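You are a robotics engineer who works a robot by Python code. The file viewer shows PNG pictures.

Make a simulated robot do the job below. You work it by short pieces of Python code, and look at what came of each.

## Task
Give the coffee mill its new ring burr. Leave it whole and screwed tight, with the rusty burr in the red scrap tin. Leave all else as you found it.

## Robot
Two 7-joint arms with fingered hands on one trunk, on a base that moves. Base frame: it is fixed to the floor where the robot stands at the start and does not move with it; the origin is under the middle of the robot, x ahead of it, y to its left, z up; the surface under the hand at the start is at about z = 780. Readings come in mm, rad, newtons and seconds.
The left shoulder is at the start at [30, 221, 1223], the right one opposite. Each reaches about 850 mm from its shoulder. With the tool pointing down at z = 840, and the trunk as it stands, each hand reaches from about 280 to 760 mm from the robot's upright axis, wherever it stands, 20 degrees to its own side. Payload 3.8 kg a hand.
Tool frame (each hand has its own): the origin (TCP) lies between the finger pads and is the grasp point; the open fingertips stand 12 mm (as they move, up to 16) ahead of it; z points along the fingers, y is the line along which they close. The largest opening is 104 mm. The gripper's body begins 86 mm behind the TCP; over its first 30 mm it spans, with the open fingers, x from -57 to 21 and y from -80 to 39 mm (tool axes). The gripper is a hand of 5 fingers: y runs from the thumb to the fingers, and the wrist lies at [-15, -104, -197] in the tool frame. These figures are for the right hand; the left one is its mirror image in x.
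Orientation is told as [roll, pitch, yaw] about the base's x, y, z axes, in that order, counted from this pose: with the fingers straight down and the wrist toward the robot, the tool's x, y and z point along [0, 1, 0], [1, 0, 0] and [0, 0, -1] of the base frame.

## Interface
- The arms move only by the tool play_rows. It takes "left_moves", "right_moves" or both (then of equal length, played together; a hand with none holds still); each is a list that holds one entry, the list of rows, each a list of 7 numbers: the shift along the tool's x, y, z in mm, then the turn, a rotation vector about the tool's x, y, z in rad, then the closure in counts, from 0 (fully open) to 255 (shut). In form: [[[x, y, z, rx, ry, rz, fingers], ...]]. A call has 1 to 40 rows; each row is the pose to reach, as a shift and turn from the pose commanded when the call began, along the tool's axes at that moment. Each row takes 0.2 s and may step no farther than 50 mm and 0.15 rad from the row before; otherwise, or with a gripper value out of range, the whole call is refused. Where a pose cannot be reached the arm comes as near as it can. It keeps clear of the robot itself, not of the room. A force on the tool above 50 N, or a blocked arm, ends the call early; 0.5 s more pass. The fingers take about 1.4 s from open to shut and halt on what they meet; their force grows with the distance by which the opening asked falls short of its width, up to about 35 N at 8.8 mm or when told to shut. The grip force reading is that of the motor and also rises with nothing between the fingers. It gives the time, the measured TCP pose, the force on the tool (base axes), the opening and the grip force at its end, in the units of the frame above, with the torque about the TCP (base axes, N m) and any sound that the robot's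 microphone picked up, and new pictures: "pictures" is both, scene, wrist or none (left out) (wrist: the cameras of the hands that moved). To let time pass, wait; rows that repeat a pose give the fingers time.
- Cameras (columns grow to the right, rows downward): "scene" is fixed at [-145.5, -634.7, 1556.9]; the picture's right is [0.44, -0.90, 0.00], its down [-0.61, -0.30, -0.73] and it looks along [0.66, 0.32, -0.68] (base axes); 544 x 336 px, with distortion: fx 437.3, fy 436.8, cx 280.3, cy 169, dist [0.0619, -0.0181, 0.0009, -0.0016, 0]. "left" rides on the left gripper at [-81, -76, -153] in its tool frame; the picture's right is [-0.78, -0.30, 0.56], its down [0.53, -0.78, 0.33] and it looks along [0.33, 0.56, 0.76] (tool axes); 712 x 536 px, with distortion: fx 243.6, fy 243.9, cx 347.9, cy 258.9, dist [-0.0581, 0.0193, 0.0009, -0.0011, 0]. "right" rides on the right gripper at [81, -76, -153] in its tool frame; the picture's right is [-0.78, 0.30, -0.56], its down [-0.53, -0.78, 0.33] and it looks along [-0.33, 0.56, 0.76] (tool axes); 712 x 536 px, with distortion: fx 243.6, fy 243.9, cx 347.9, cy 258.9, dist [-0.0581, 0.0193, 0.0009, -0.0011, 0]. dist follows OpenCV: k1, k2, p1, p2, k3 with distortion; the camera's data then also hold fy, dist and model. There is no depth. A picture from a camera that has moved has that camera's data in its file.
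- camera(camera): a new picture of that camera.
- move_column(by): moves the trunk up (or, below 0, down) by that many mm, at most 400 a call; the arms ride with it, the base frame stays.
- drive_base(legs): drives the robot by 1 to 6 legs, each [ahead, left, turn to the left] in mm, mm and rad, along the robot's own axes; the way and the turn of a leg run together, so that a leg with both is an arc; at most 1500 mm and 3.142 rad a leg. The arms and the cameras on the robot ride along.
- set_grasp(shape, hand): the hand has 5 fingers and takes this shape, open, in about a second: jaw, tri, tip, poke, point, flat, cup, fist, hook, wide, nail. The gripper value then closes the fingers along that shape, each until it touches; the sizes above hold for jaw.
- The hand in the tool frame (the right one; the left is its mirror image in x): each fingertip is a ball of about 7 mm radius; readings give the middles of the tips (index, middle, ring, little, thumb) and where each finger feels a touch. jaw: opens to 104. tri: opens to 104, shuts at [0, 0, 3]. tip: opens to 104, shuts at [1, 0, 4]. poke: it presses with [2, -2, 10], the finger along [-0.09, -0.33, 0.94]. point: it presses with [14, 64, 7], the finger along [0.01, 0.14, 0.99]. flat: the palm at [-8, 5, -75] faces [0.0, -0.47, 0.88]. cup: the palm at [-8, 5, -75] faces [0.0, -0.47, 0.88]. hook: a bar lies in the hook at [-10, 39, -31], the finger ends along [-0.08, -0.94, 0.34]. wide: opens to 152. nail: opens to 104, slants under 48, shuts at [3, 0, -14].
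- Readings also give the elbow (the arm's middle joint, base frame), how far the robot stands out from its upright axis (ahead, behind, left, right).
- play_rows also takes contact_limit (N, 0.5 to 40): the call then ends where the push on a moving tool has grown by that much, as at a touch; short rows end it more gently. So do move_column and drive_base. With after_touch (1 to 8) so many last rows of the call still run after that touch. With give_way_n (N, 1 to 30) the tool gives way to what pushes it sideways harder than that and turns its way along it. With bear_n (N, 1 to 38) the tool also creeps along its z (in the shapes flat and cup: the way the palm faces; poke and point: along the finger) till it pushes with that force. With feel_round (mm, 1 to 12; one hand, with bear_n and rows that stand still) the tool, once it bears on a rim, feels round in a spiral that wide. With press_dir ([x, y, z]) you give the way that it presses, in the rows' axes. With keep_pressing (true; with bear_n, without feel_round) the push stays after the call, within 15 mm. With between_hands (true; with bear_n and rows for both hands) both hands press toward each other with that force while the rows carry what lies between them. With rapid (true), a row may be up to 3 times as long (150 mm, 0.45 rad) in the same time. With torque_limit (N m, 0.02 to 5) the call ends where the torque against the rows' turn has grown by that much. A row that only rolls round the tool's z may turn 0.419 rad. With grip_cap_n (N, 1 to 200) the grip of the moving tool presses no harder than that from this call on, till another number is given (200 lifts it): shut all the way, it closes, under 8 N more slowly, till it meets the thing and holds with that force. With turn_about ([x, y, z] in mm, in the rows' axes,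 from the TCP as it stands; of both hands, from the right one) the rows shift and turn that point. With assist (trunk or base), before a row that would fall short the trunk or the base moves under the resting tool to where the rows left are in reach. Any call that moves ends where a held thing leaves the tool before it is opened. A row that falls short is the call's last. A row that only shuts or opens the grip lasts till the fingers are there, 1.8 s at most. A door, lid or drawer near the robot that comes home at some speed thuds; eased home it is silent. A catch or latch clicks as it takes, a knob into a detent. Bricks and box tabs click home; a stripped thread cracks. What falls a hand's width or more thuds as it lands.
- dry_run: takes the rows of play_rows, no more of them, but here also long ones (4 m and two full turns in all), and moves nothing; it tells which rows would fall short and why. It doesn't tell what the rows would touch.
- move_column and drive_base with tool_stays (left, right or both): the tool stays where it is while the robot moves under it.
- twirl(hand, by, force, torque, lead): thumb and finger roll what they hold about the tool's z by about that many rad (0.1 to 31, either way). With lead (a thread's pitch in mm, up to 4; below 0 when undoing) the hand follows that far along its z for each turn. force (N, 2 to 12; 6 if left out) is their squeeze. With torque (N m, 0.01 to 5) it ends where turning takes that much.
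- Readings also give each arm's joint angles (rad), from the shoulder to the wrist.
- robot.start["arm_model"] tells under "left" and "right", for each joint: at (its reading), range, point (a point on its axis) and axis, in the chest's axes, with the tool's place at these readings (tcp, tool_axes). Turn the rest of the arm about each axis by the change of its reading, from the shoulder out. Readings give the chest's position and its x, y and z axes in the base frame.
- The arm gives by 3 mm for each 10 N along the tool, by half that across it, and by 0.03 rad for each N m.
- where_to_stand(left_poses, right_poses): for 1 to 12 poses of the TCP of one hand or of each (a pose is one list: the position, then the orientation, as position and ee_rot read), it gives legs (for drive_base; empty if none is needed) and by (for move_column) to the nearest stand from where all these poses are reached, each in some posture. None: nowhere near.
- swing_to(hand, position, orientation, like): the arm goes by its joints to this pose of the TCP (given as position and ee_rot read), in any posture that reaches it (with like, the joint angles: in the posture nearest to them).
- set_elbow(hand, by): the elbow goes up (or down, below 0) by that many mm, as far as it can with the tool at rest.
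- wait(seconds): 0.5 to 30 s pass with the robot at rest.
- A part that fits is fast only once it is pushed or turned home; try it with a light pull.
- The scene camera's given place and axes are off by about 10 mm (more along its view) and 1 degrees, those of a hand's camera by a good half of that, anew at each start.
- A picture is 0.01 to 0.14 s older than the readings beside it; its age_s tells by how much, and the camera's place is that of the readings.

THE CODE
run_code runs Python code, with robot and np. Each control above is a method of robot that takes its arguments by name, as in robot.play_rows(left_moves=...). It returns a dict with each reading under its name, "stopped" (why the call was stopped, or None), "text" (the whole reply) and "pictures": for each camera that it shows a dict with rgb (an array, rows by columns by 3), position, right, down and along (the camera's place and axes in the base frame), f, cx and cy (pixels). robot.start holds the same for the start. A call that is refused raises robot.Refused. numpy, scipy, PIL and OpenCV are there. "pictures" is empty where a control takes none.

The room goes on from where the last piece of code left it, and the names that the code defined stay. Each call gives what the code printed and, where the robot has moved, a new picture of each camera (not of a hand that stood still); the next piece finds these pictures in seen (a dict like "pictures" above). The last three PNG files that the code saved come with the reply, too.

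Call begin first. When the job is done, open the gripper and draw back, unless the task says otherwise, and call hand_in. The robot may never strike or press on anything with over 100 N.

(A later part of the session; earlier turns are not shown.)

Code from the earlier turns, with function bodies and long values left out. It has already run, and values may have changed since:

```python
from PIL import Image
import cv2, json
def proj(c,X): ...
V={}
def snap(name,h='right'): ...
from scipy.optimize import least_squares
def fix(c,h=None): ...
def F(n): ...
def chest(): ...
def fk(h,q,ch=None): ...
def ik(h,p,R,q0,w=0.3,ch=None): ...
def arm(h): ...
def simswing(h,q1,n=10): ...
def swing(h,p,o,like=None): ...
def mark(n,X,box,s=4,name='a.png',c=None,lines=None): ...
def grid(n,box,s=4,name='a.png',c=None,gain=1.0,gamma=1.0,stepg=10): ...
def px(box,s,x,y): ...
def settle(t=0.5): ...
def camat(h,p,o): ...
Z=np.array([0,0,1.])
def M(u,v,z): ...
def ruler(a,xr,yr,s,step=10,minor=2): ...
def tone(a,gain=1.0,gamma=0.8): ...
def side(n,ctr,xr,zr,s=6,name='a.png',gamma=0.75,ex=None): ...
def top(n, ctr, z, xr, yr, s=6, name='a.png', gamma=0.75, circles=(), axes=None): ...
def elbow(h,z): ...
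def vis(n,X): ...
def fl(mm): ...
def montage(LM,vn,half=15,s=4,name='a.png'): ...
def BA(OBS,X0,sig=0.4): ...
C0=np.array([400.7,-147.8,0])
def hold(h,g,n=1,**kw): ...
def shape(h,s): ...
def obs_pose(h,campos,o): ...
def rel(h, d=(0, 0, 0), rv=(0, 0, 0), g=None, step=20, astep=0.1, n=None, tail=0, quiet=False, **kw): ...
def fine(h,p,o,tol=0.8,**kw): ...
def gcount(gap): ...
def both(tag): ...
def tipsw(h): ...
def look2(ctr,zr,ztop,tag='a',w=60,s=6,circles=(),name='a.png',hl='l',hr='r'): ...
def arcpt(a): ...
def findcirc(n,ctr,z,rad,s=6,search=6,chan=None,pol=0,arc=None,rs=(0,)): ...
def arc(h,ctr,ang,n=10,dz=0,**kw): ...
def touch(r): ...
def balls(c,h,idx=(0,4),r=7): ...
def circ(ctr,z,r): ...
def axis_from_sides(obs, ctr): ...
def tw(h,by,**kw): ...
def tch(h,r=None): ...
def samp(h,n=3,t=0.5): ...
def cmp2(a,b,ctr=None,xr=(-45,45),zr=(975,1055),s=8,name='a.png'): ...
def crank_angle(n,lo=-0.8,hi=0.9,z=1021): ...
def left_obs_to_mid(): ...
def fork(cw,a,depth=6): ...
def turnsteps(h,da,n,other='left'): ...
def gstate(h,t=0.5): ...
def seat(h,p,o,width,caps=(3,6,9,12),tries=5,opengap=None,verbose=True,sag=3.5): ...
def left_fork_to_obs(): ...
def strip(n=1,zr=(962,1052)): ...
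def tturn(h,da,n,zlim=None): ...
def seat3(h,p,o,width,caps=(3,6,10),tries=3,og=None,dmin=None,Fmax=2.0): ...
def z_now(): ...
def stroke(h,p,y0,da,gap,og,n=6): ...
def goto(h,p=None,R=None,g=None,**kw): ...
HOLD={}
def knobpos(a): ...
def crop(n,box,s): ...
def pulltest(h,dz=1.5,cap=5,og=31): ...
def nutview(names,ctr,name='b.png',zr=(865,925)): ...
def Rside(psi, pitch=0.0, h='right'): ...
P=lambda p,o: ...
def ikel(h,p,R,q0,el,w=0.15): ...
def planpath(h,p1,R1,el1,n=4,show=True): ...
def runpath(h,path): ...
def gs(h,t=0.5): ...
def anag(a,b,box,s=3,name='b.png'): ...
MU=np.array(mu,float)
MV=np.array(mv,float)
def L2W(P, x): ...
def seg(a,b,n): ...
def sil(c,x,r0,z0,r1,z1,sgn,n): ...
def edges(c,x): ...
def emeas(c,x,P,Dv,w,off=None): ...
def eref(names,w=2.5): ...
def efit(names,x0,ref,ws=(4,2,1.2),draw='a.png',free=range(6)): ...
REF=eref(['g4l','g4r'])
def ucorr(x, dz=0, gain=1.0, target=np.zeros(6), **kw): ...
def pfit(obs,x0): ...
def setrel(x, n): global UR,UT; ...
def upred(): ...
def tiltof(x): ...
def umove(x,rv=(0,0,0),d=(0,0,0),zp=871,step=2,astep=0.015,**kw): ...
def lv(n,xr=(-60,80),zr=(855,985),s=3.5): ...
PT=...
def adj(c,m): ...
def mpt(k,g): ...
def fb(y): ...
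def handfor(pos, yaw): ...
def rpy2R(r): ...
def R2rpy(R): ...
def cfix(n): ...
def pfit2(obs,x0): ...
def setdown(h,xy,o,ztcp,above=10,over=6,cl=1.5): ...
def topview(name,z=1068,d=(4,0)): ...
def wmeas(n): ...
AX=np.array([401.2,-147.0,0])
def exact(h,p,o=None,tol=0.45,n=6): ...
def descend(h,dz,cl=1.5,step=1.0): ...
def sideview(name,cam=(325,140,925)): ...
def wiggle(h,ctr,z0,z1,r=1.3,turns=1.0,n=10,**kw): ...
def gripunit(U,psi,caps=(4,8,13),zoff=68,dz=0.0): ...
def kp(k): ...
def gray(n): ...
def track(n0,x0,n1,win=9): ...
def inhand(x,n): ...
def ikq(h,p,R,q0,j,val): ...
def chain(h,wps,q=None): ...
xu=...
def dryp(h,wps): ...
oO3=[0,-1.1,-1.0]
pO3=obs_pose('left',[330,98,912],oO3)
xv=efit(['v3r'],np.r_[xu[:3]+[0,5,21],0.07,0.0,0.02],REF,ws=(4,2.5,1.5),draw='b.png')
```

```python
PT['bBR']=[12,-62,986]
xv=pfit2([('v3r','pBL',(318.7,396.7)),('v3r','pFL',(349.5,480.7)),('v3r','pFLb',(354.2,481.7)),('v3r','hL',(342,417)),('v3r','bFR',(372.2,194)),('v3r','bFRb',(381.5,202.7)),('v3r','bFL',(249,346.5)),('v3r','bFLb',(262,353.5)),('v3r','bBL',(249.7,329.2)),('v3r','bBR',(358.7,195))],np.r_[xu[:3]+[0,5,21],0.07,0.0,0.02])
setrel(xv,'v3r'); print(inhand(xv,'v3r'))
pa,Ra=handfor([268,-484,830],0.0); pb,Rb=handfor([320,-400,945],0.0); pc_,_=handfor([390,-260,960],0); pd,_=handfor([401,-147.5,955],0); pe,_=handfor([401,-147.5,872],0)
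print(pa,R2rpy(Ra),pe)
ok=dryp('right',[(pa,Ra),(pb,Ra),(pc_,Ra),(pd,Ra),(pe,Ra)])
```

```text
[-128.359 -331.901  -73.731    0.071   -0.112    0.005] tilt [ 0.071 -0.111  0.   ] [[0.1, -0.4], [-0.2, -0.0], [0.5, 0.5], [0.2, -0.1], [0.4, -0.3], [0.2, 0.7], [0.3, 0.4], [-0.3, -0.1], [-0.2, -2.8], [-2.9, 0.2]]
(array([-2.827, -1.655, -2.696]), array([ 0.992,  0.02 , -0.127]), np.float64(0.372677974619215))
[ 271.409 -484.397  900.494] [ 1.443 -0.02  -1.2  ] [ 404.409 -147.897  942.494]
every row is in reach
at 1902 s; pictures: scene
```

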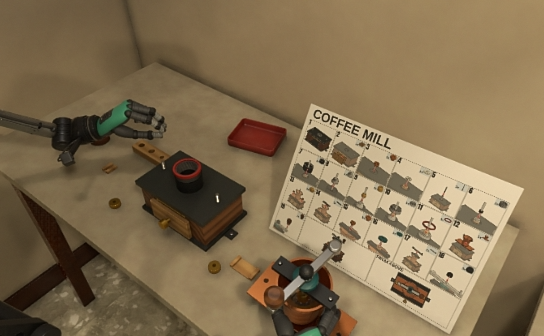

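```python
goto('right',pa,Ra,step=5,astep=0.02,quiet=True); gs('right')
goto('right',pb,Ra,step=9,quiet=True); gs('right'); arm('right')
goto('right',pc_,Ra,step=9,quiet=True); gs('right'); arm('right')
goto('right',pd,Ra,step=7,quiet=True); gs('right'); arm('right')
both('x0')
side('x0l',AX,(-80,90),(860,1030),s=6,name='a.png',gamma=0.55)
anag('v3r','x0r',(160,150,470,500),2.4,'b.png');
```

```text
right p [271.9, -483.7, 900.0] o [1.447, -0.023, -1.195] F [0.15, 0.15, -11.6] M [-0.02, -0.04, 0.04] gap 68.1 gf 13.9 T [[6.8, 37.0, 4.1], [-10.9, 30.7, 4.4], [-27.3, 30.7, 0.0], None, [0.4, -40.2, 1.3]]
right p [325.6, -400.8, 1016.4] o [1.441, -0.019, -1.2] F [-0.02, 0.16, -11.8] M [-0.02, -0.09, -0.03] gap 68.0 gf 13.0 T [[7.9, 37.2, 4.0], [-11.2, 30.0, 3.9], [-27.9, 29.8, -0.2], None, [1.1, -40.6, 1.7]]
right q [-0.674, 0.288, 0.374, 2.135, 2.358, 0.145, -0.419] elbow [-221.8, -313.6, 1064.1]
right p [393.5, -259.7, 1029.1] o [1.441, -0.019, -1.2] F [-0.09, -0.25, -11.57] M [-0.06, -0.06, -0.01] gap 66.3 gf 13.1 T [[6.9, 37.2, 3.0], [-11.0, 29.4, 3.9], [-27.8, 29.4, 0.2], None, [0.8, -42.7, 1.0]]
right q [-0.405, 0.213, -0.052, 2.152, 2.201, 0.494, -0.56] elbow [-158.4, -279.8, 1022.8]
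right p [405.0, -149.6, 1026.4] o [1.442, -0.019, -1.201] F [-0.14, 0.05, -12.32] M [-0.02, -0.07, -0.01] gap 65.9 gf 13.4 T [[6.0, 36.2, 4.4], [-11.1, 29.7, 2.1], [-28.3, 30.0, 0.2], None, [-0.3, -41.6, -2.6]]
right q [-0.229, 0.237, -0.438, 2.054, 1.946, 0.819, -0.394] elbow [-109.8, -277.4, 1011.7]
at 1918 s; pictures: scene, right, a.png, b.png
```

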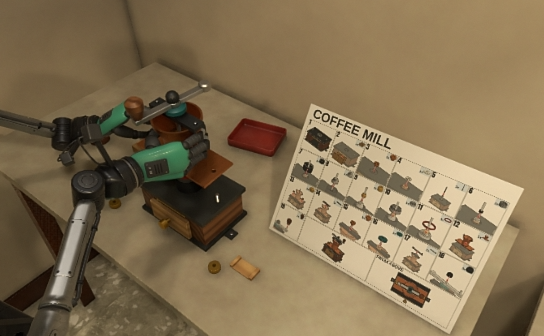

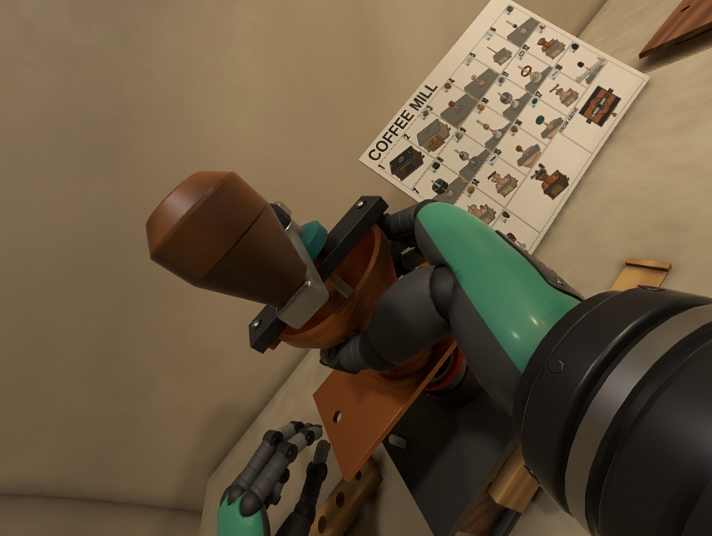

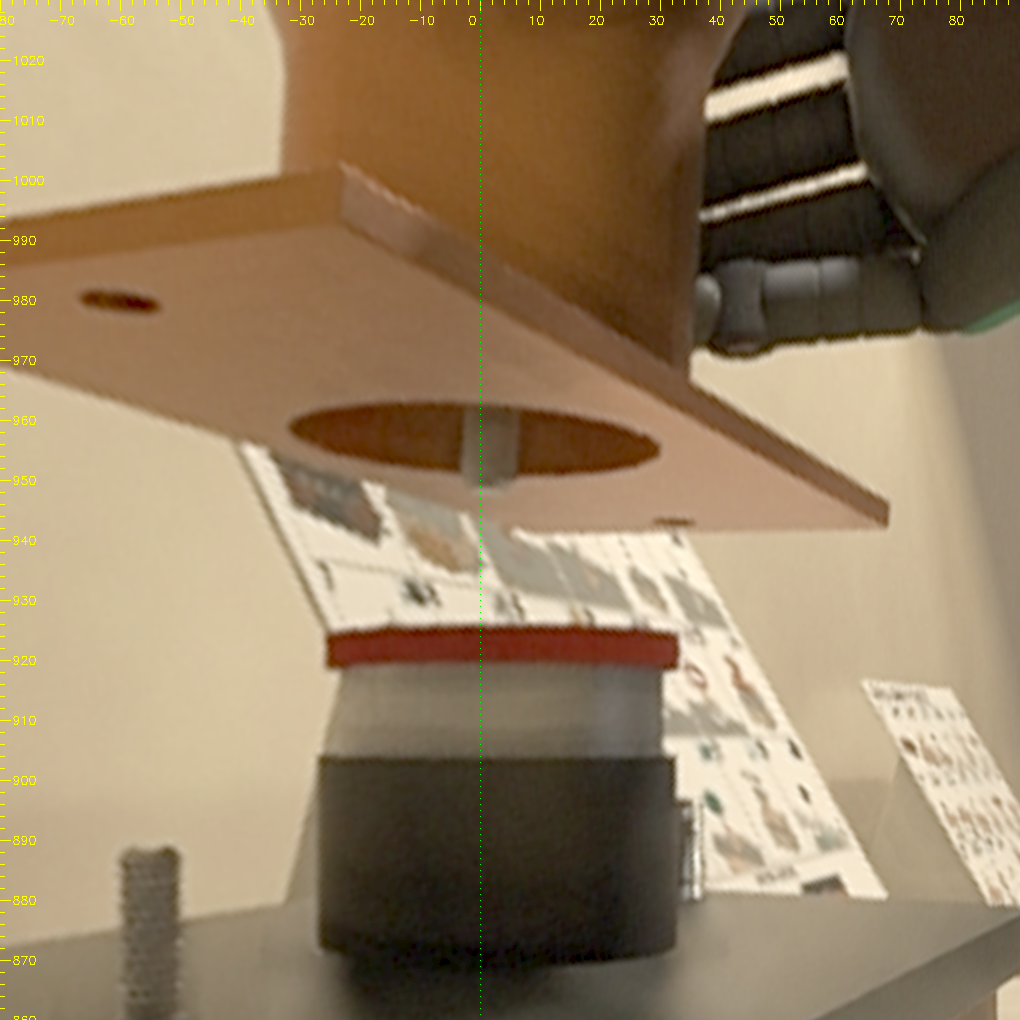

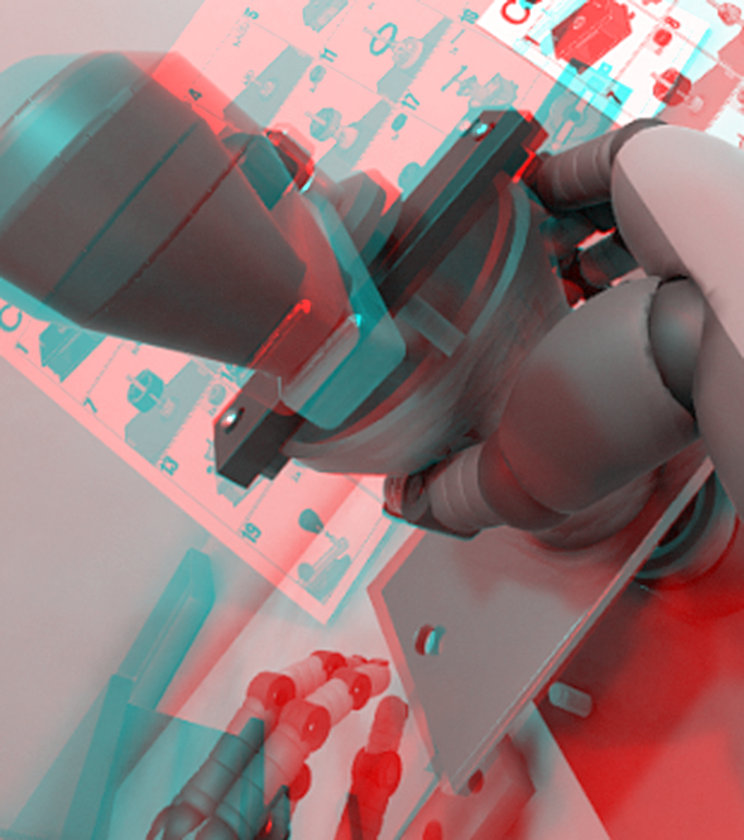

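```python
grid('x0l',(370,40,690,340),s=3.6,name='a.png',gamma=0.6)
grid('x0r',(290,330,530,536),s=4.5,name='b.png',gamma=0.55)
```

```text
at 1918 s; pictures: a.png, b.png
```

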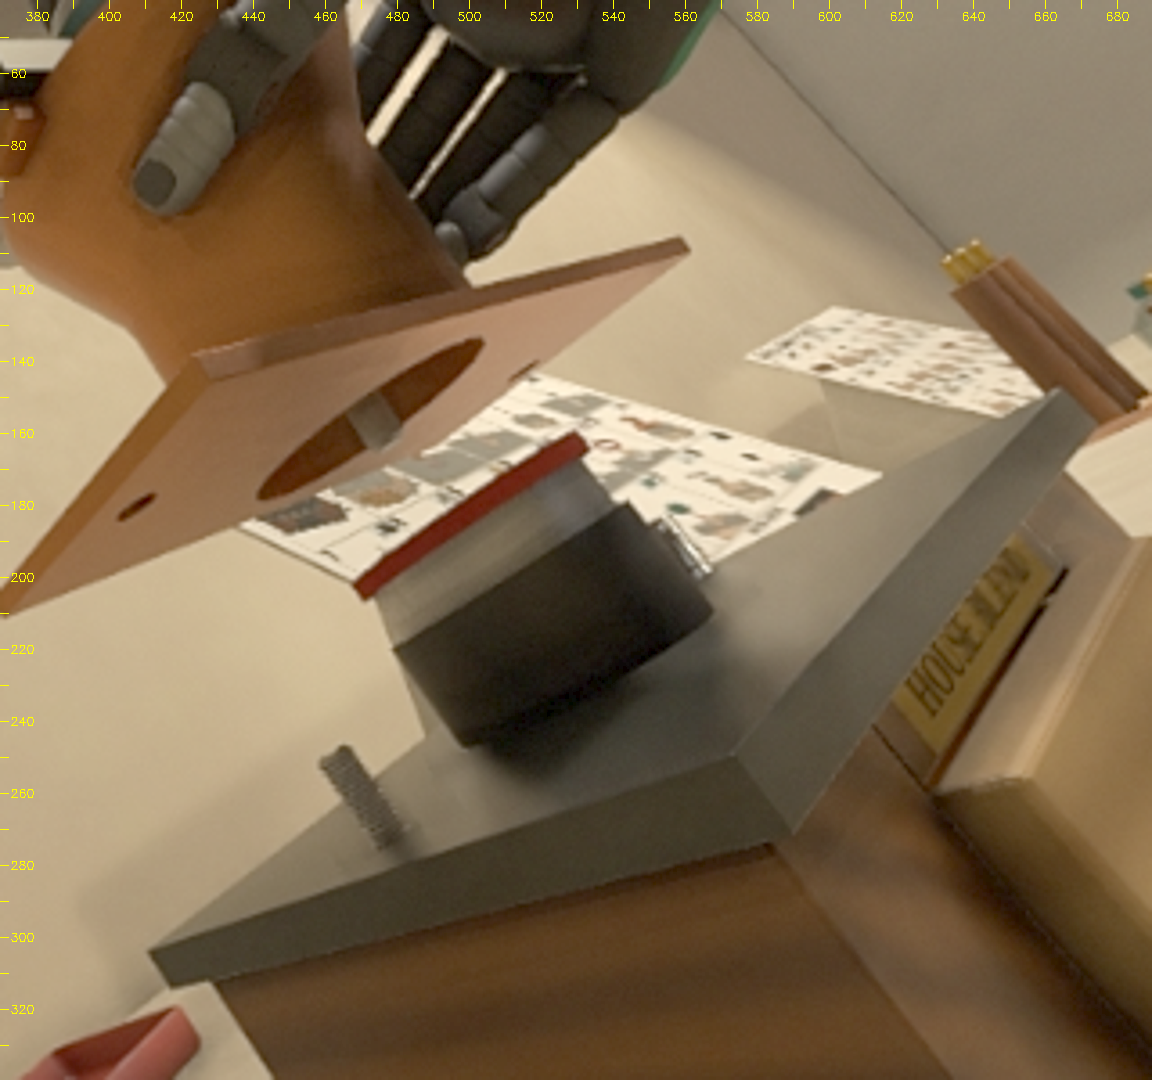

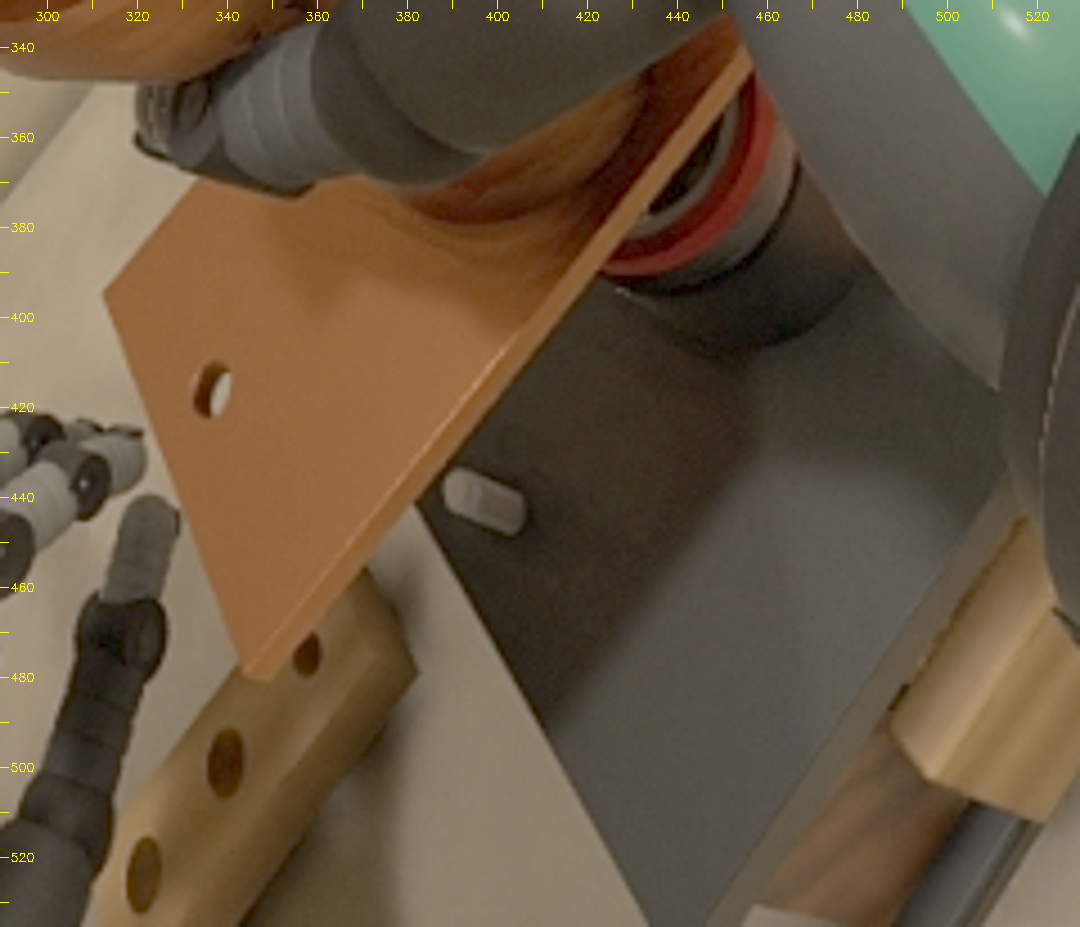

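```python
import inspect
Image.fromarray(np.asarray(V['x0l']['rgb']).astype(np.uint8)).resize((1424,1072),Image.BICUBIC).save('a.png')
Image.fromarray(np.asarray(V['x0r']['rgb']).astype(np.uint8)).resize((1424,1072),Image.BICUBIC).save('b.png')
Image.fromarray(np.asarray(V['g4l']['rgb']).astype(np.uint8)).resize((1424,1072),Image.BICUBIC).save('c.png')
for k in ['x0l','x0r','g4l','g4r']: print(k,V[k]['position'],V[k]['tp'])
```

```text
x0l [329.9  96.3 909.8] [491.4  -3.1 909.2]
x0r [ 244.2 -125.1 1123.9] [ 405.  -149.6 1026.4]
g4l [323.9 140.4 923.4] [462.3  10.5 922.3]
g4r [ 237.  -124.6 1019.1] [ 406.7 -144.3  939.2]
at 1918 s; pictures: a.png, b.png, c.png
```

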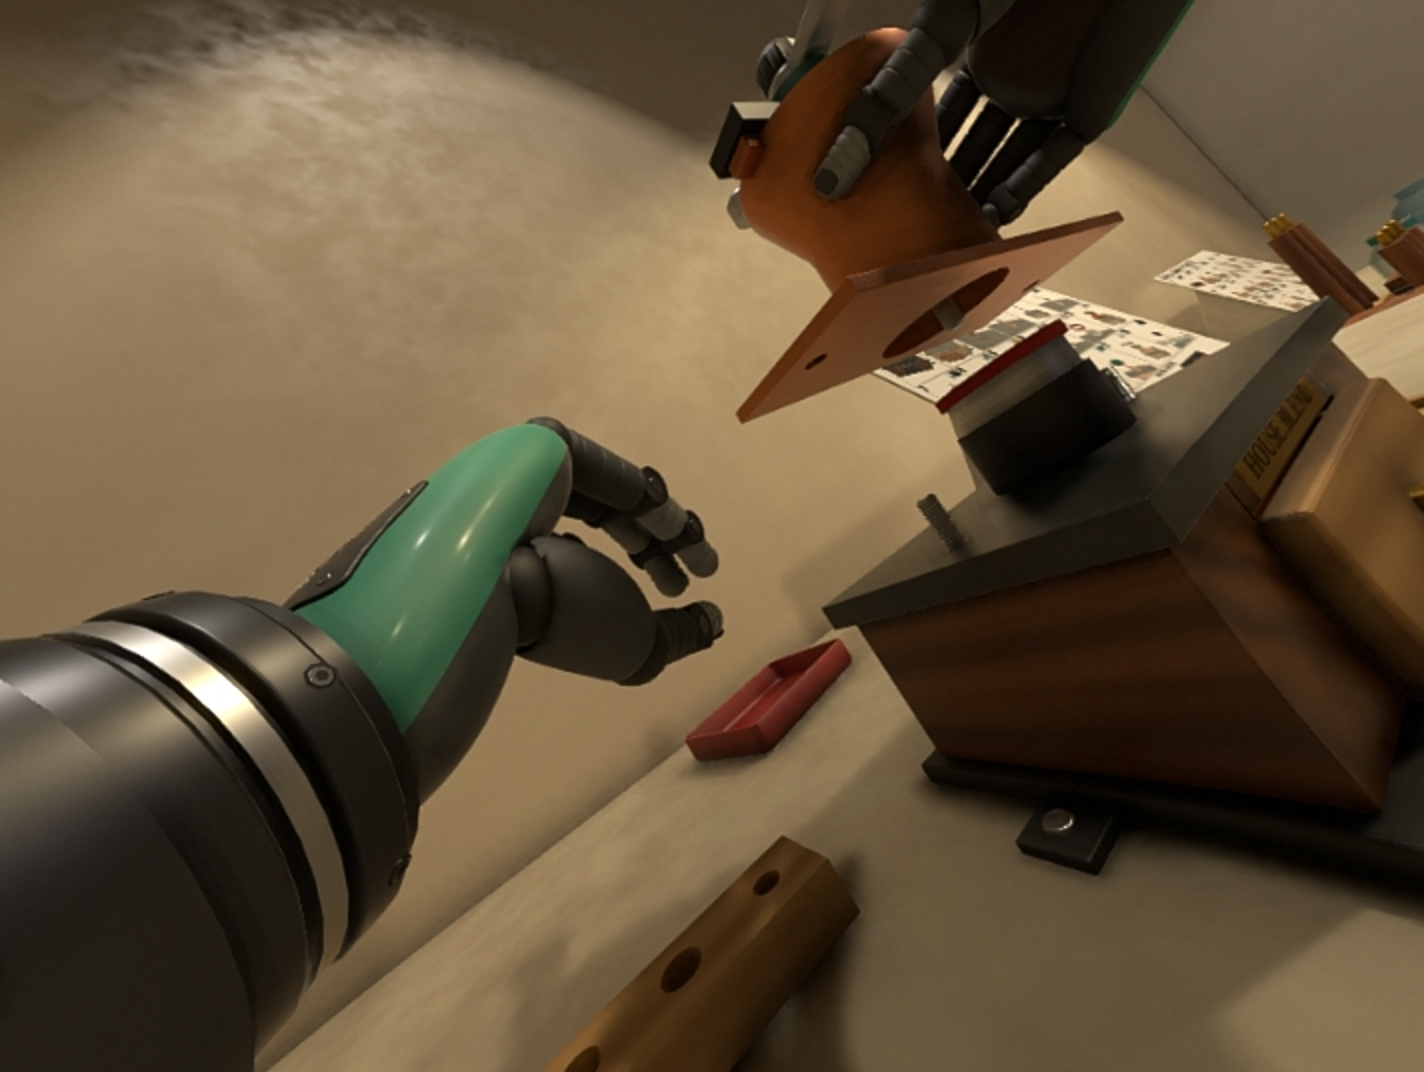

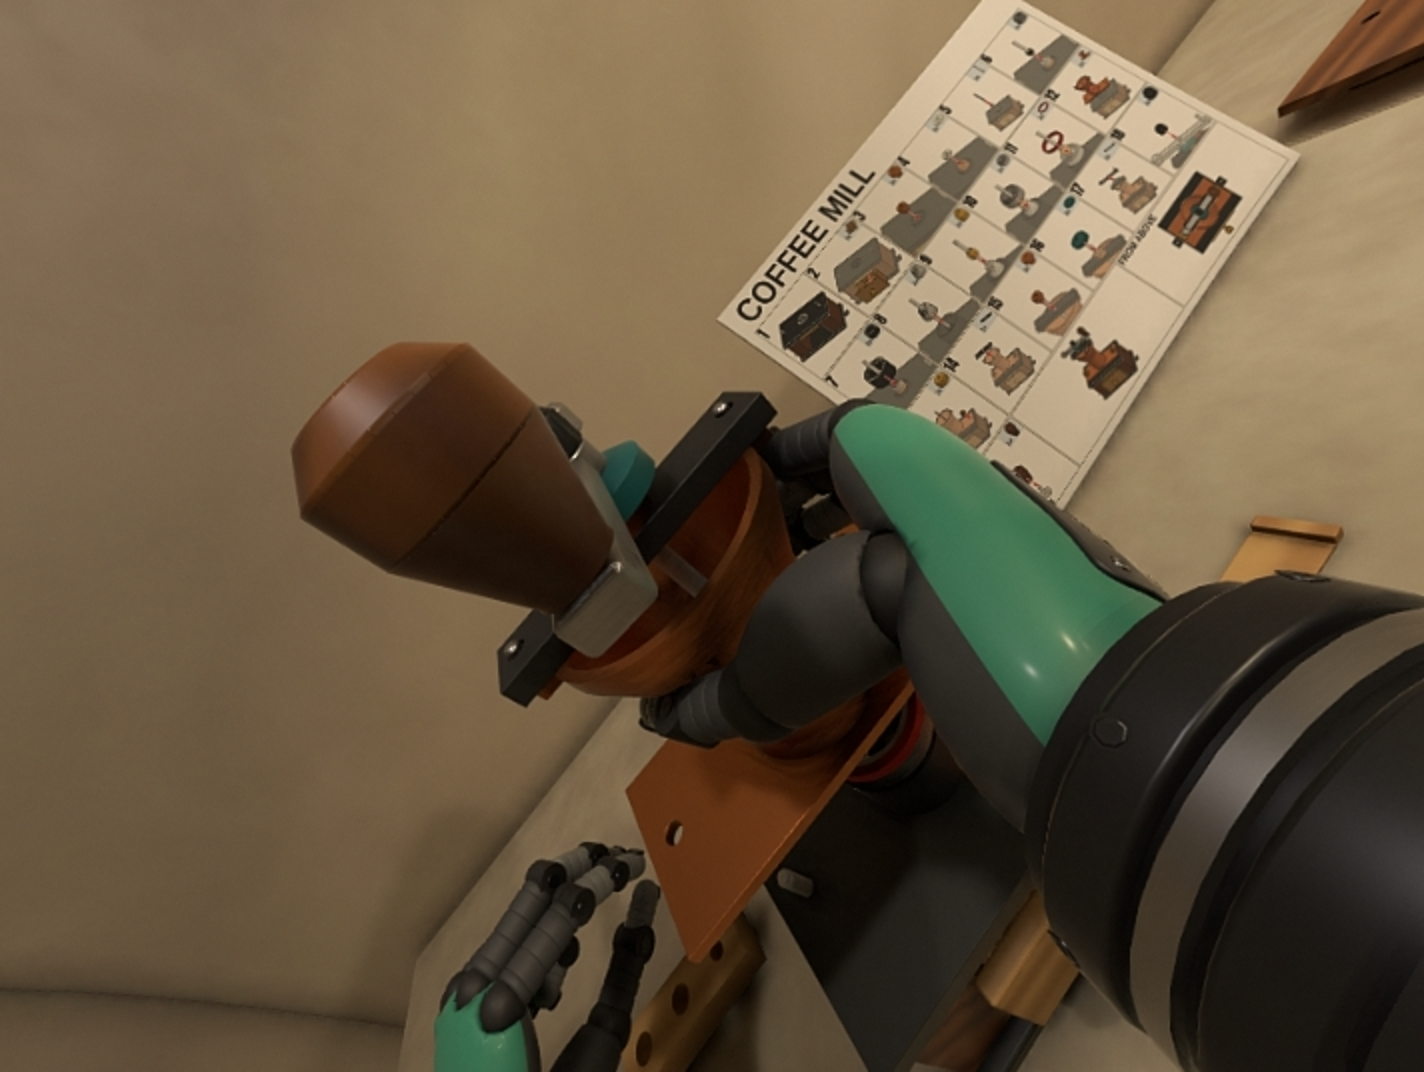

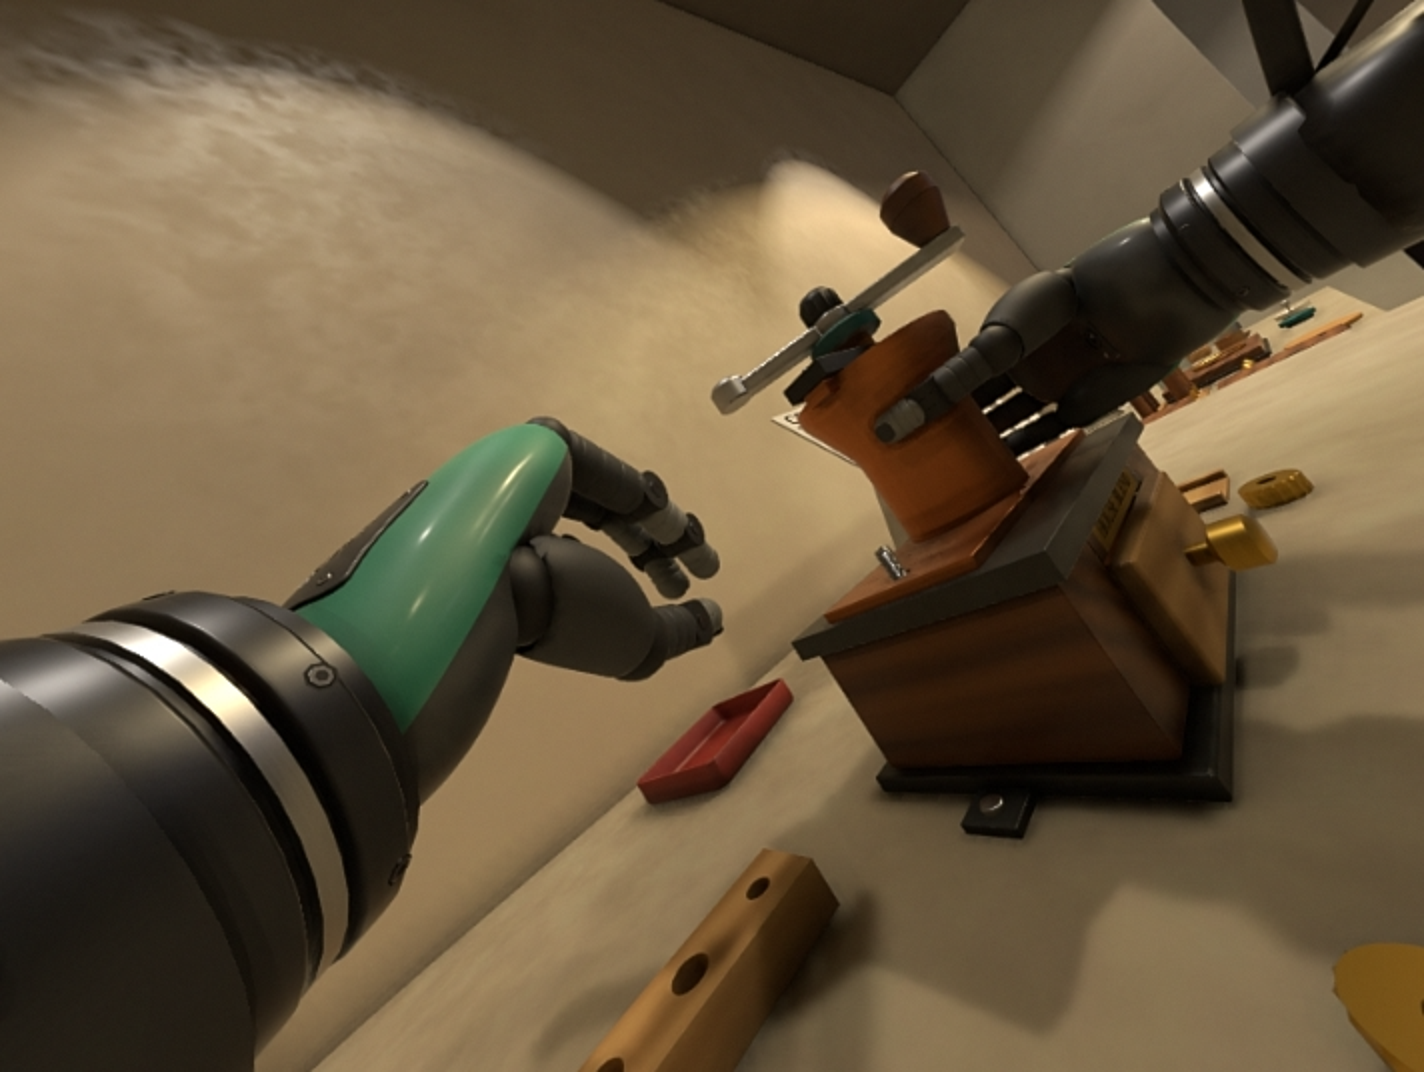

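```python
from scipy.ndimage import map_coordinates, gaussian_filter
def BW(P): # box-frame (u,v,z) -> world
    P=np.array(P,float); return P[...,0:1]*MU+P[...,1:2]*MV+P[...,2:3]*Z+np.array([C0[0],C0[1],0])
a=grid('x0l',(360,90,680,330),4,'a.png',gamma=0.7)
b=grid('x0r',(290,330,530,536),5,'b.png',gamma=0.6)
c=grid('g4l',(380,190,600,350),6,'c.png',gamma=0.7)
print(MU,MV,C0)
```

```text
[ 0.98  -0.201  0.   ] [0.201 0.98  0.   ] [ 400.7 -147.8    0. ]
at 1918 s; pictures: a.png, b.png, c.png
```

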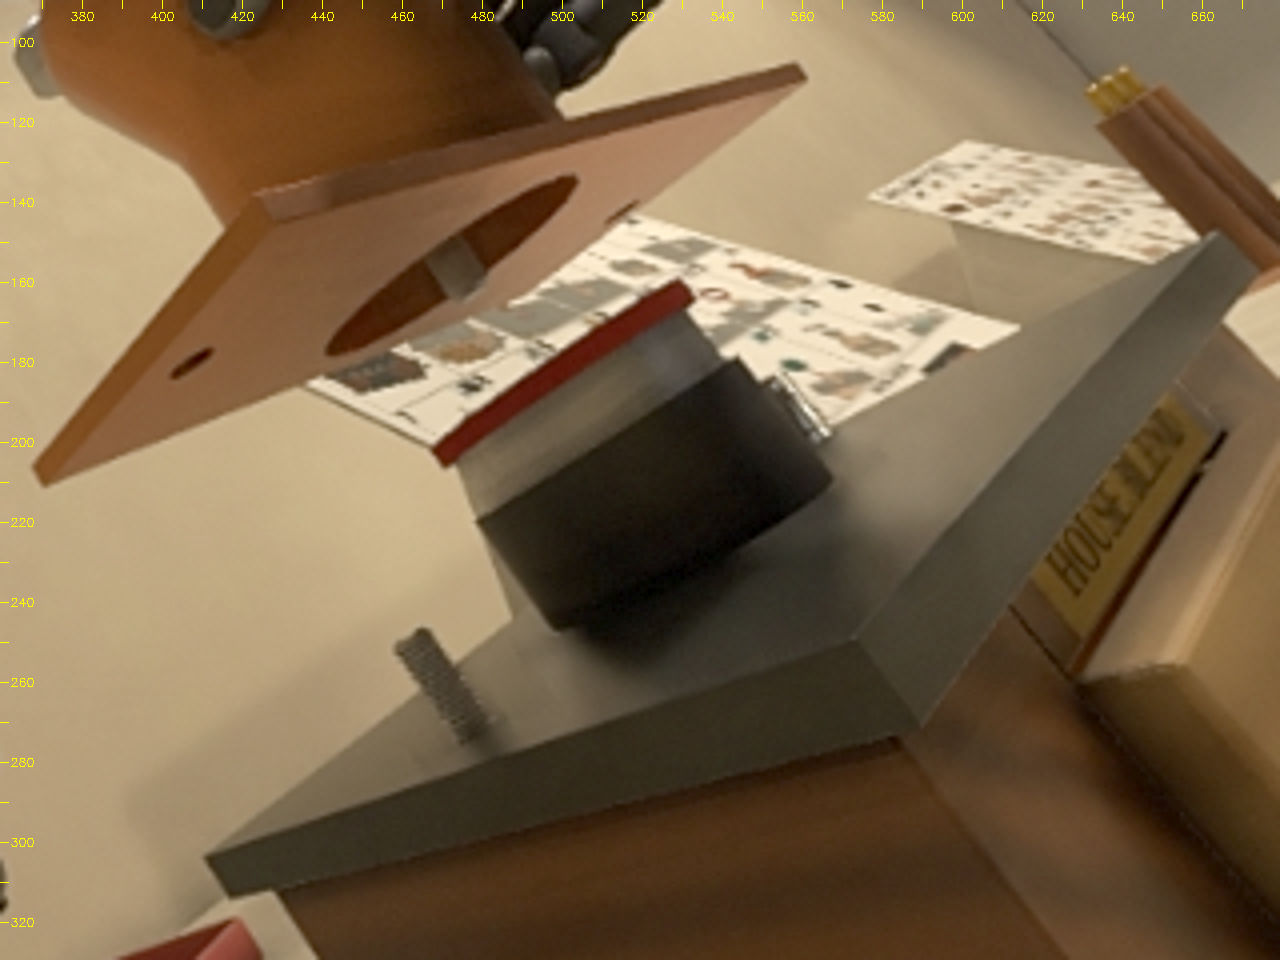

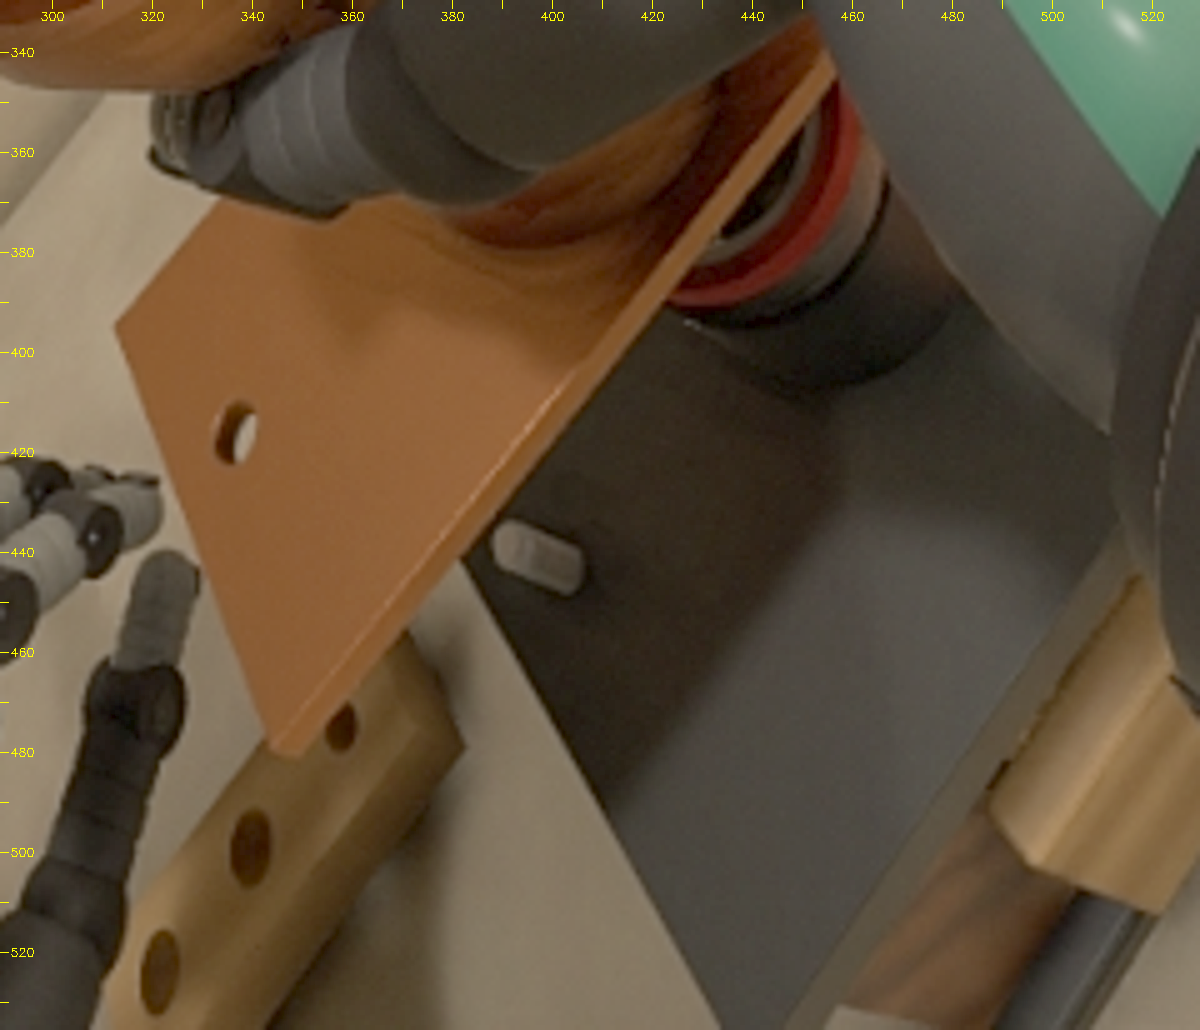

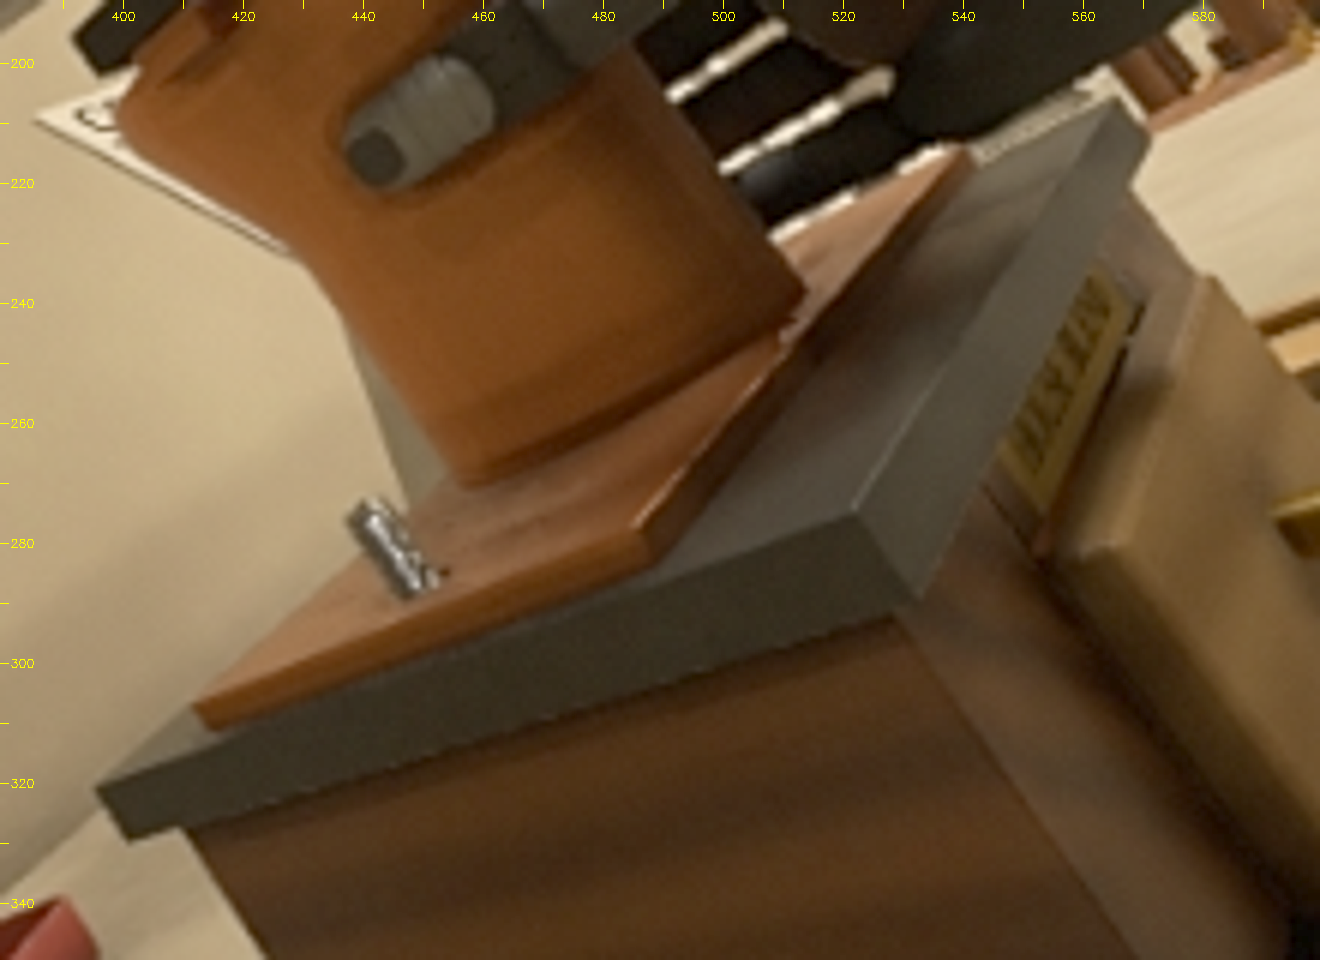

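```python
GN=['bu','bv','bcu','bt','pu','pv','pt','rb','rc','zc','rg','zg0','zg1','sv','sz','cu','cv','gu','gv']
G0=dict(bu=67,bv=106,bcu=0,bt=12,pu=41.6,pv=99.8,pt=5.5,rb=30.75,rc=30,zc=903,rg=29.5,zg0=918,zg1=923,sv=85,sz=892,cu=0,cv=0,gu=0,gv=0)
GS=dict(bu=3,bv=3,bcu=3,bt=3,pu=1,pv=0.5,pt=.5,rb=1,rc=1,zc=2,rg=1,zg0=2,zg1=2,sv=0.3,sz=2,cu=.5,cv=.5,gu=.7,gv=.7)
def corner(k,g):
    # k like 'pBLb','xFR'
    if k[0] in 'px':
        su=1 if k[1]=='B' else -1; sv=1 if k[2]=='L' else -1; b=k.endswith('b')
        if k[0]=='p': return np.array([su*g['pu'],sv*g['pv'],871+(0 if b else g['pt'])])
        return np.array([su*g['bu']+g['bcu'],sv*g['bv'],871-(g['bt'] if b else 0)])
    sv=1 if k[1]=='L' else -1
    if k[0]=='h': return np.array([0,sv*g['sv'],871+(0 if k.endswith('b') else g['pt'])])
    if k[0]=='s': return np.array([0,sv*g['sv'],g['sz']])
def place(k,P,x): return L2W(P,x) if k[0] in 'ph' else BW(P)
def feat(f,t,g,x,cpos):
    k=f[0]
    if k in('hbore','hLc','hLbc','hRbc','ccirc','cbot','gcirc0','gcirc1'):
        if k=='hbore': c=np.array([0,0,871.]); r=g['rb']
        elif k=='hLc': c=corner('hL',g); r=5.
        elif k=='hLbc': c=corner('hLb',g); r=5.
        elif k=='hRbc': c=corner('hRb',g); r=5.
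        elif k=='ccirc': c=np.array([g['cu'],g['cv'],g['zc']]); r=g['rc']
        elif k=='cbot': c=np.array([g['cu'],g['cv'],871]); r=g['rc']
        else: c=np.array([g['gu'],g['gv'],g['zg'+k[-1]]]); r=g['rg']
        return place(k,c+r*np.c_[np.cos(t),np.sin(t),0*t],x)
    if k in('csil','ssil','gsil'):
        c,r={'csil':([g['cu'],g['cv'],0],g['rc']),'gsil':([g['gu'],g['gv'],0],g['rg']),'ssil':([0,g['sv'],0],3.9)}[k]
        c=BW(c); d=cpos-c; d[2]=0; D=np.linalg.norm(d); a=np.arctan2(d[1],d[0])+f[1]*np.arccos(r/D)
        return c+r*np.array([np.cos(a),np.sin(a),0])+t[:,None]*Z
    A,B=corner(f[0],g),corner(f[1],g); return place(k,A+(B-A)*t[:,None],x)
def esearch(img,uv,nrm,w=2.5):
    s=np.arange(-w-1,w+1.001,0.25); tg=np.c_[-nrm[:,1],nrm[:,0]]; pr=0
    for o in(-1,0,1):
        P=uv[:,None,:]+s[None,:,None]*nrm[:,None,:]+o*0.8*tg[:,None,:]
        pr=pr+np.stack([map_coordinates(img[...,c],[P[...,1],P[...,0]],order=3,prefilter=False,mode='nearest') for c in range(3)],-1)/3
    gr=np.linalg.norm(pr[:,4:]-pr[:,:-4],axis=-1); ss=s[2:-2]
    out=np.full(len(uv),np.nan); st_=np.zeros(len(uv))
    for i in range(len(uv)):
        q=gr[i]; m=np.where((q[1:-1]>=q[:-2])&(q[1:-1]>q[2:]))[0]+1
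        if not len(m): continue
        j=m[np.argmax(q[m]*np.exp(-(ss[m]/w)**2))]; den=q[j-1]-2*q[j]+q[j+1]
        out[i]=ss[j]+0.25*0.5*(q[j-1]-q[j+1])/den; st_[i]=q[j]
    return out,st_
def lin(n):
    if 'lin' not in V[n]: V[n]['lin']=np.asarray(V[n]['rgb']).astype(float)
    return V[n]['lin']
CM={}
def cam_(n,m=None): return adj(cfix(n),CM.get(n,np.zeros(6)) if m is None else m)
def bundle(pics,X,PTS=None,EDG=None,freeg=True,it=3,w=2.5,campr=None,verbose=True):
    # pics: {name:setname}
    global GG
    names=list(pics); sets=sorted(set(pics.values()))
    def unpack(p):
        g=dict(GG); i=0
        if freeg: g=dict(zip(GN,p[:len(GN)])); i=len(GN)
        ms={n:p[i+6*j:i+6*j+6] for j,n in enumerate(names)}; i+=6*len(names)
        xs={s:p[i+6*j:i+6*j+6]*[1,1,1,.01,.01,.01] for j,s in enumerate(sets)}
        return g,ms,xs
    p=np.r_[[GG[k] for k in GN] if freeg else [],np.concatenate([CM.get(n,np.zeros(6)) for n in names]),np.concatenate([X[s]/[1,1,1,.01,.01,.01] for s in sets])]
    for k in range(it if EDG else 1):
        g,ms,xs=unpack(p); meas=[]
        for n in names:
            c=cam_(n,ms[n])
            for f,t in (EDG or {}).get(n,[]):
                uv=proj(c,feat(f,t,g,xs[pics[n]],c['position'])); u2=proj(c,feat(f,t+1e-3,g,xs[pics[n]],c['position'])); tg=u2-uv; tg/=np.linalg.norm(tg,axis=1)[:,None]; nr=np.c_[-tg[:,1],tg[:,0]]
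                o,s_=esearch(lin(n),uv,nr,w if k==0 else min(w,1.5)); ok=np.isfinite(o)&(s_>2.5)&(uv[:,0]>3)&(uv[:,0]<708)&(uv[:,1]>3)&(uv[:,1]<532)
                if ok.sum(): meas.append((n,f,t[ok],(uv+np.nan_to_num(o)[:,None]*nr)[ok],nr[ok]))
        def res(p,split=False):
            g,ms,xs=unpack(p); cs={n:cam_(n,ms[n]) for n in names}; r=[]
            for n,f,t,uv,nr in meas: r.append(((proj(cs[n],feat(f,t,g,xs[pics[n]],cs[n]['position']))-uv)*nr).sum(1)/0.4)
            if split: return r
            for n in names:
                for kk,uv in (PTS or {}).get(n,[]): r.append((proj(cs[n],place(kk,corner(kk,g),xs[pics[n]]))-uv)/0.7)
                m0,sg=(campr or {}).get(n,(np.zeros(6),np.array([2.5,2.5,2.5,8,8,8])))
                r.append((ms[n]-m0)/sg)
            if freeg: r.append(np.array([(g[k]-G0[k])/GS[k] for k in GN]))
            if 'seat' in xs: r.append(xs['seat']/[.7,.7,.1,.001,.001,.007])
            return np.concatenate(r)
        s=least_squares(res,p,loss='soft_l1'); p=s.x
    g,ms,xs=unpack(p); GG=g; CM.update(ms); X.update(xs)
    cov=np.linalg.pinv(s.jac.T@s.jac); sd=np.sqrt(np.diag(cov))
    if verbose:
        if freeg: print({k:round(float(v),2) for k,v in g.items()})
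        for n in names: print(n,ms[n].round(1))
        if EDG: print([(m[0],m[1],round(float(np.median(r))*.4,2),round(float(np.std(r))*.4,2)) for m,r in zip(meas,res(p,True)) if abs(np.median(r))>0.6 or np.std(r)>1])
    for j,s_ in enumerate(sets):
        x=xs[s_]; print(s_,'uv',round(x[:3]@MU,2),round(x[:3]@MV,2),'z',round(871+x[2],2),'rot(u,v,z)',np.round([x[3:]@MU,x[3:]@MV,x[5]],4).tolist(),'sd',sd[len(p)-6*len(sets)+6*j:][:6].round(2))
    return meas
def overlay(n,x,E,box,s,name,gamma=0.7):
    a=grid(n,box,s,None,gamma=gamma); c=cam_(n)
    for f,t in E:
        for u,v in proj(c,feat(f,t,GG,x,c['position'])): cv2.circle(a,(int(round((u-box[0]+.5)*s-.5)),int(round((v-box[1]+.5)*s-.5))),1,(0,255,255),-1)
    if name: Image.fromarray(a).save(name)
    return a
GG=dict(G0)
PTS={'x0l':[('pBL',(367.75,206.25)),('pBLb',(370.5,211.5)),('pFL',(423.5,138)),('pFLb',(427.5,145.5)),('pFR',(558.75,105.25)),('pFRb',(561.5,109.75)),('hLb',(407.5,180.25)),('hRb',(514.75,142.5)),('xBL',(410.5,303.75)),('xBLb',(417.25,314)),('xFL',(573.75,249.75)),('xFLb',(590,271)),('xFR',(663,147.25)),('sL',(462.25,248.75))],
'x0r':[('pBL',(312.3,394.9)),('pFL',(344.5,480.1)),('pFLb',(349.1,480.9)),('hL',(336.7,415.9)),('sL',(391.9,437.7))],
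'g4l':[('pBL',(411.5,307)),('pBLb',(414.2,311.2)),('pFL',(485.5,277.8)),('pFLb',(488.2,283.8)),('pFR',(539.8,213.7)),('pFRb',(542,217)),('xBL',(395.3,321.2)),('xBLb',(401.2,330)),('xFL',(521.7,274.7)),('xFLb',(532,289.8)),('xFR',(565.2,205.8)),('xFRb',(571.5,213.3)),('sL',(440.3,274.5))]}
XS={'x0':np.array([3,0,86,0,-0.05,0.]),'seat':np.zeros(6)}
_=bundle({'x0l':'x0','x0r':'x0','g4l':'seat'},XS,PTS)
ls=np.linspace
EBL=[(('xBL','xFL'),ls(.03,.97,24)),(('xBLb','xFLb'),ls(.15,.9,16)),(('xFL','xFR'),ls(.02,.95,20)),(('xFLb','xFRb'),ls(.02,.6,12)),(('xBL','xBR'),ls(.02,.28,10)),(('xFR','xBR'),ls(.05,.5,10)),(('xBL','xBLb'),ls(.25,.75,3)),(('xFL','xFLb'),ls(.2,.8,4))]
ESL=[(('csil',1),ls(876,899,8)),(('csil',-1),ls(876,899,8)),(('ssil',1),ls(876,889,5)),(('ssil',-1),ls(876,889,5)),(('ccirc',),ls(.9,3.0,14)),(('gcirc0',),ls(.7,3.2,14)),(('gcirc1',),ls(.7,3.2,14)),(('gsil',1),ls(920,921.5,2)),(('gsil',-1),ls(920,921.5,2))]
EPL=[(('pBL','pFL'),ls(.05,.95,16)),(('pBLb','pFLb'),ls(.05,.95,16)),(('pFL','pFR'),ls(.02,.95,24)),(('pFLb','pFRb'),ls(.02,.95,20)),(('pBLb','pBRb'),ls(.02,.8,20)),(('pFRb','pBRb'),ls(.05,.9,14)),(('hbore',),ls(0,6.28,40,endpoint=False)),(('pBL','pBLb'),ls(.4,.6,2)),(('pFR','pFRb'),ls(.4,.6,2))]
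EPR=[(('pBL','pFL'),ls(.05,.95,20)),(('pFL','pFR'),ls(.02,.5,16)),(('pFLb','pFRb'),ls(.02,.5,20)),(('pBL','pBR'),ls(.01,.12,8)),(('hLc',),ls(0,6.28,16,endpoint=False))]
EBR=[(('xBL','xFL'),ls(.5,.97,20)),(('xFL','xFR'),ls(.05,.35,14)),(('ssil',1),ls(875,889,6)),(('ssil',-1),ls(875,889,6)),(('ccirc',),ls(2.0,3.6,14)),(('gcirc0',),ls(2.3,3.6,12))]
overlay('x0l',XS['x0'],EBL+ESL+EPL,(360,90,680,330),4,'a.png'); overlay('x0r',XS['x0'],EPR+EBR,(290,330,530,536),5,'b.png',.6);
```

```text
{'bu': 67.53, 'bv': 105.6, 'bcu': -0.55, 'bt': 11.46, 'pu': 41.77, 'pv': 99.78, 'pt': 5.4, 'rb': 30.75, 'rc': 30.0, 'zc': 903.0, 'rg': 29.5, 'zg0': 918.0, 'zg1': 923.0, 'sv': 85.06, 'sz': 891.65, 'cu': -0.0, 'cv': -0.0, 'gu': -0.0, 'gv': 0.0}
x0l [ 0.2 -1.7  0.6 -3.9  5.  -3.4]
x0r [ 0.3  0.  -0.   1.3  3.8  2.4]
g4l [ 0.7 -1.3 -0.1 -2.6  1.  -2.8]
seat uv -0.56 -0.64 z 871.04 rot(u,v,z) [0.0001, 0.0, -0.003] sd [0.62 0.83 0.11 0.1  0.1  0.45]
x0 uv 1.82 3.35 z 954.31 rot(u,v,z) [0.0406, -0.042, -0.0085] sd [0.55 0.72 0.6  0.47 0.66 0.4 ]
at 1918 s; pictures: a.png, b.png
```

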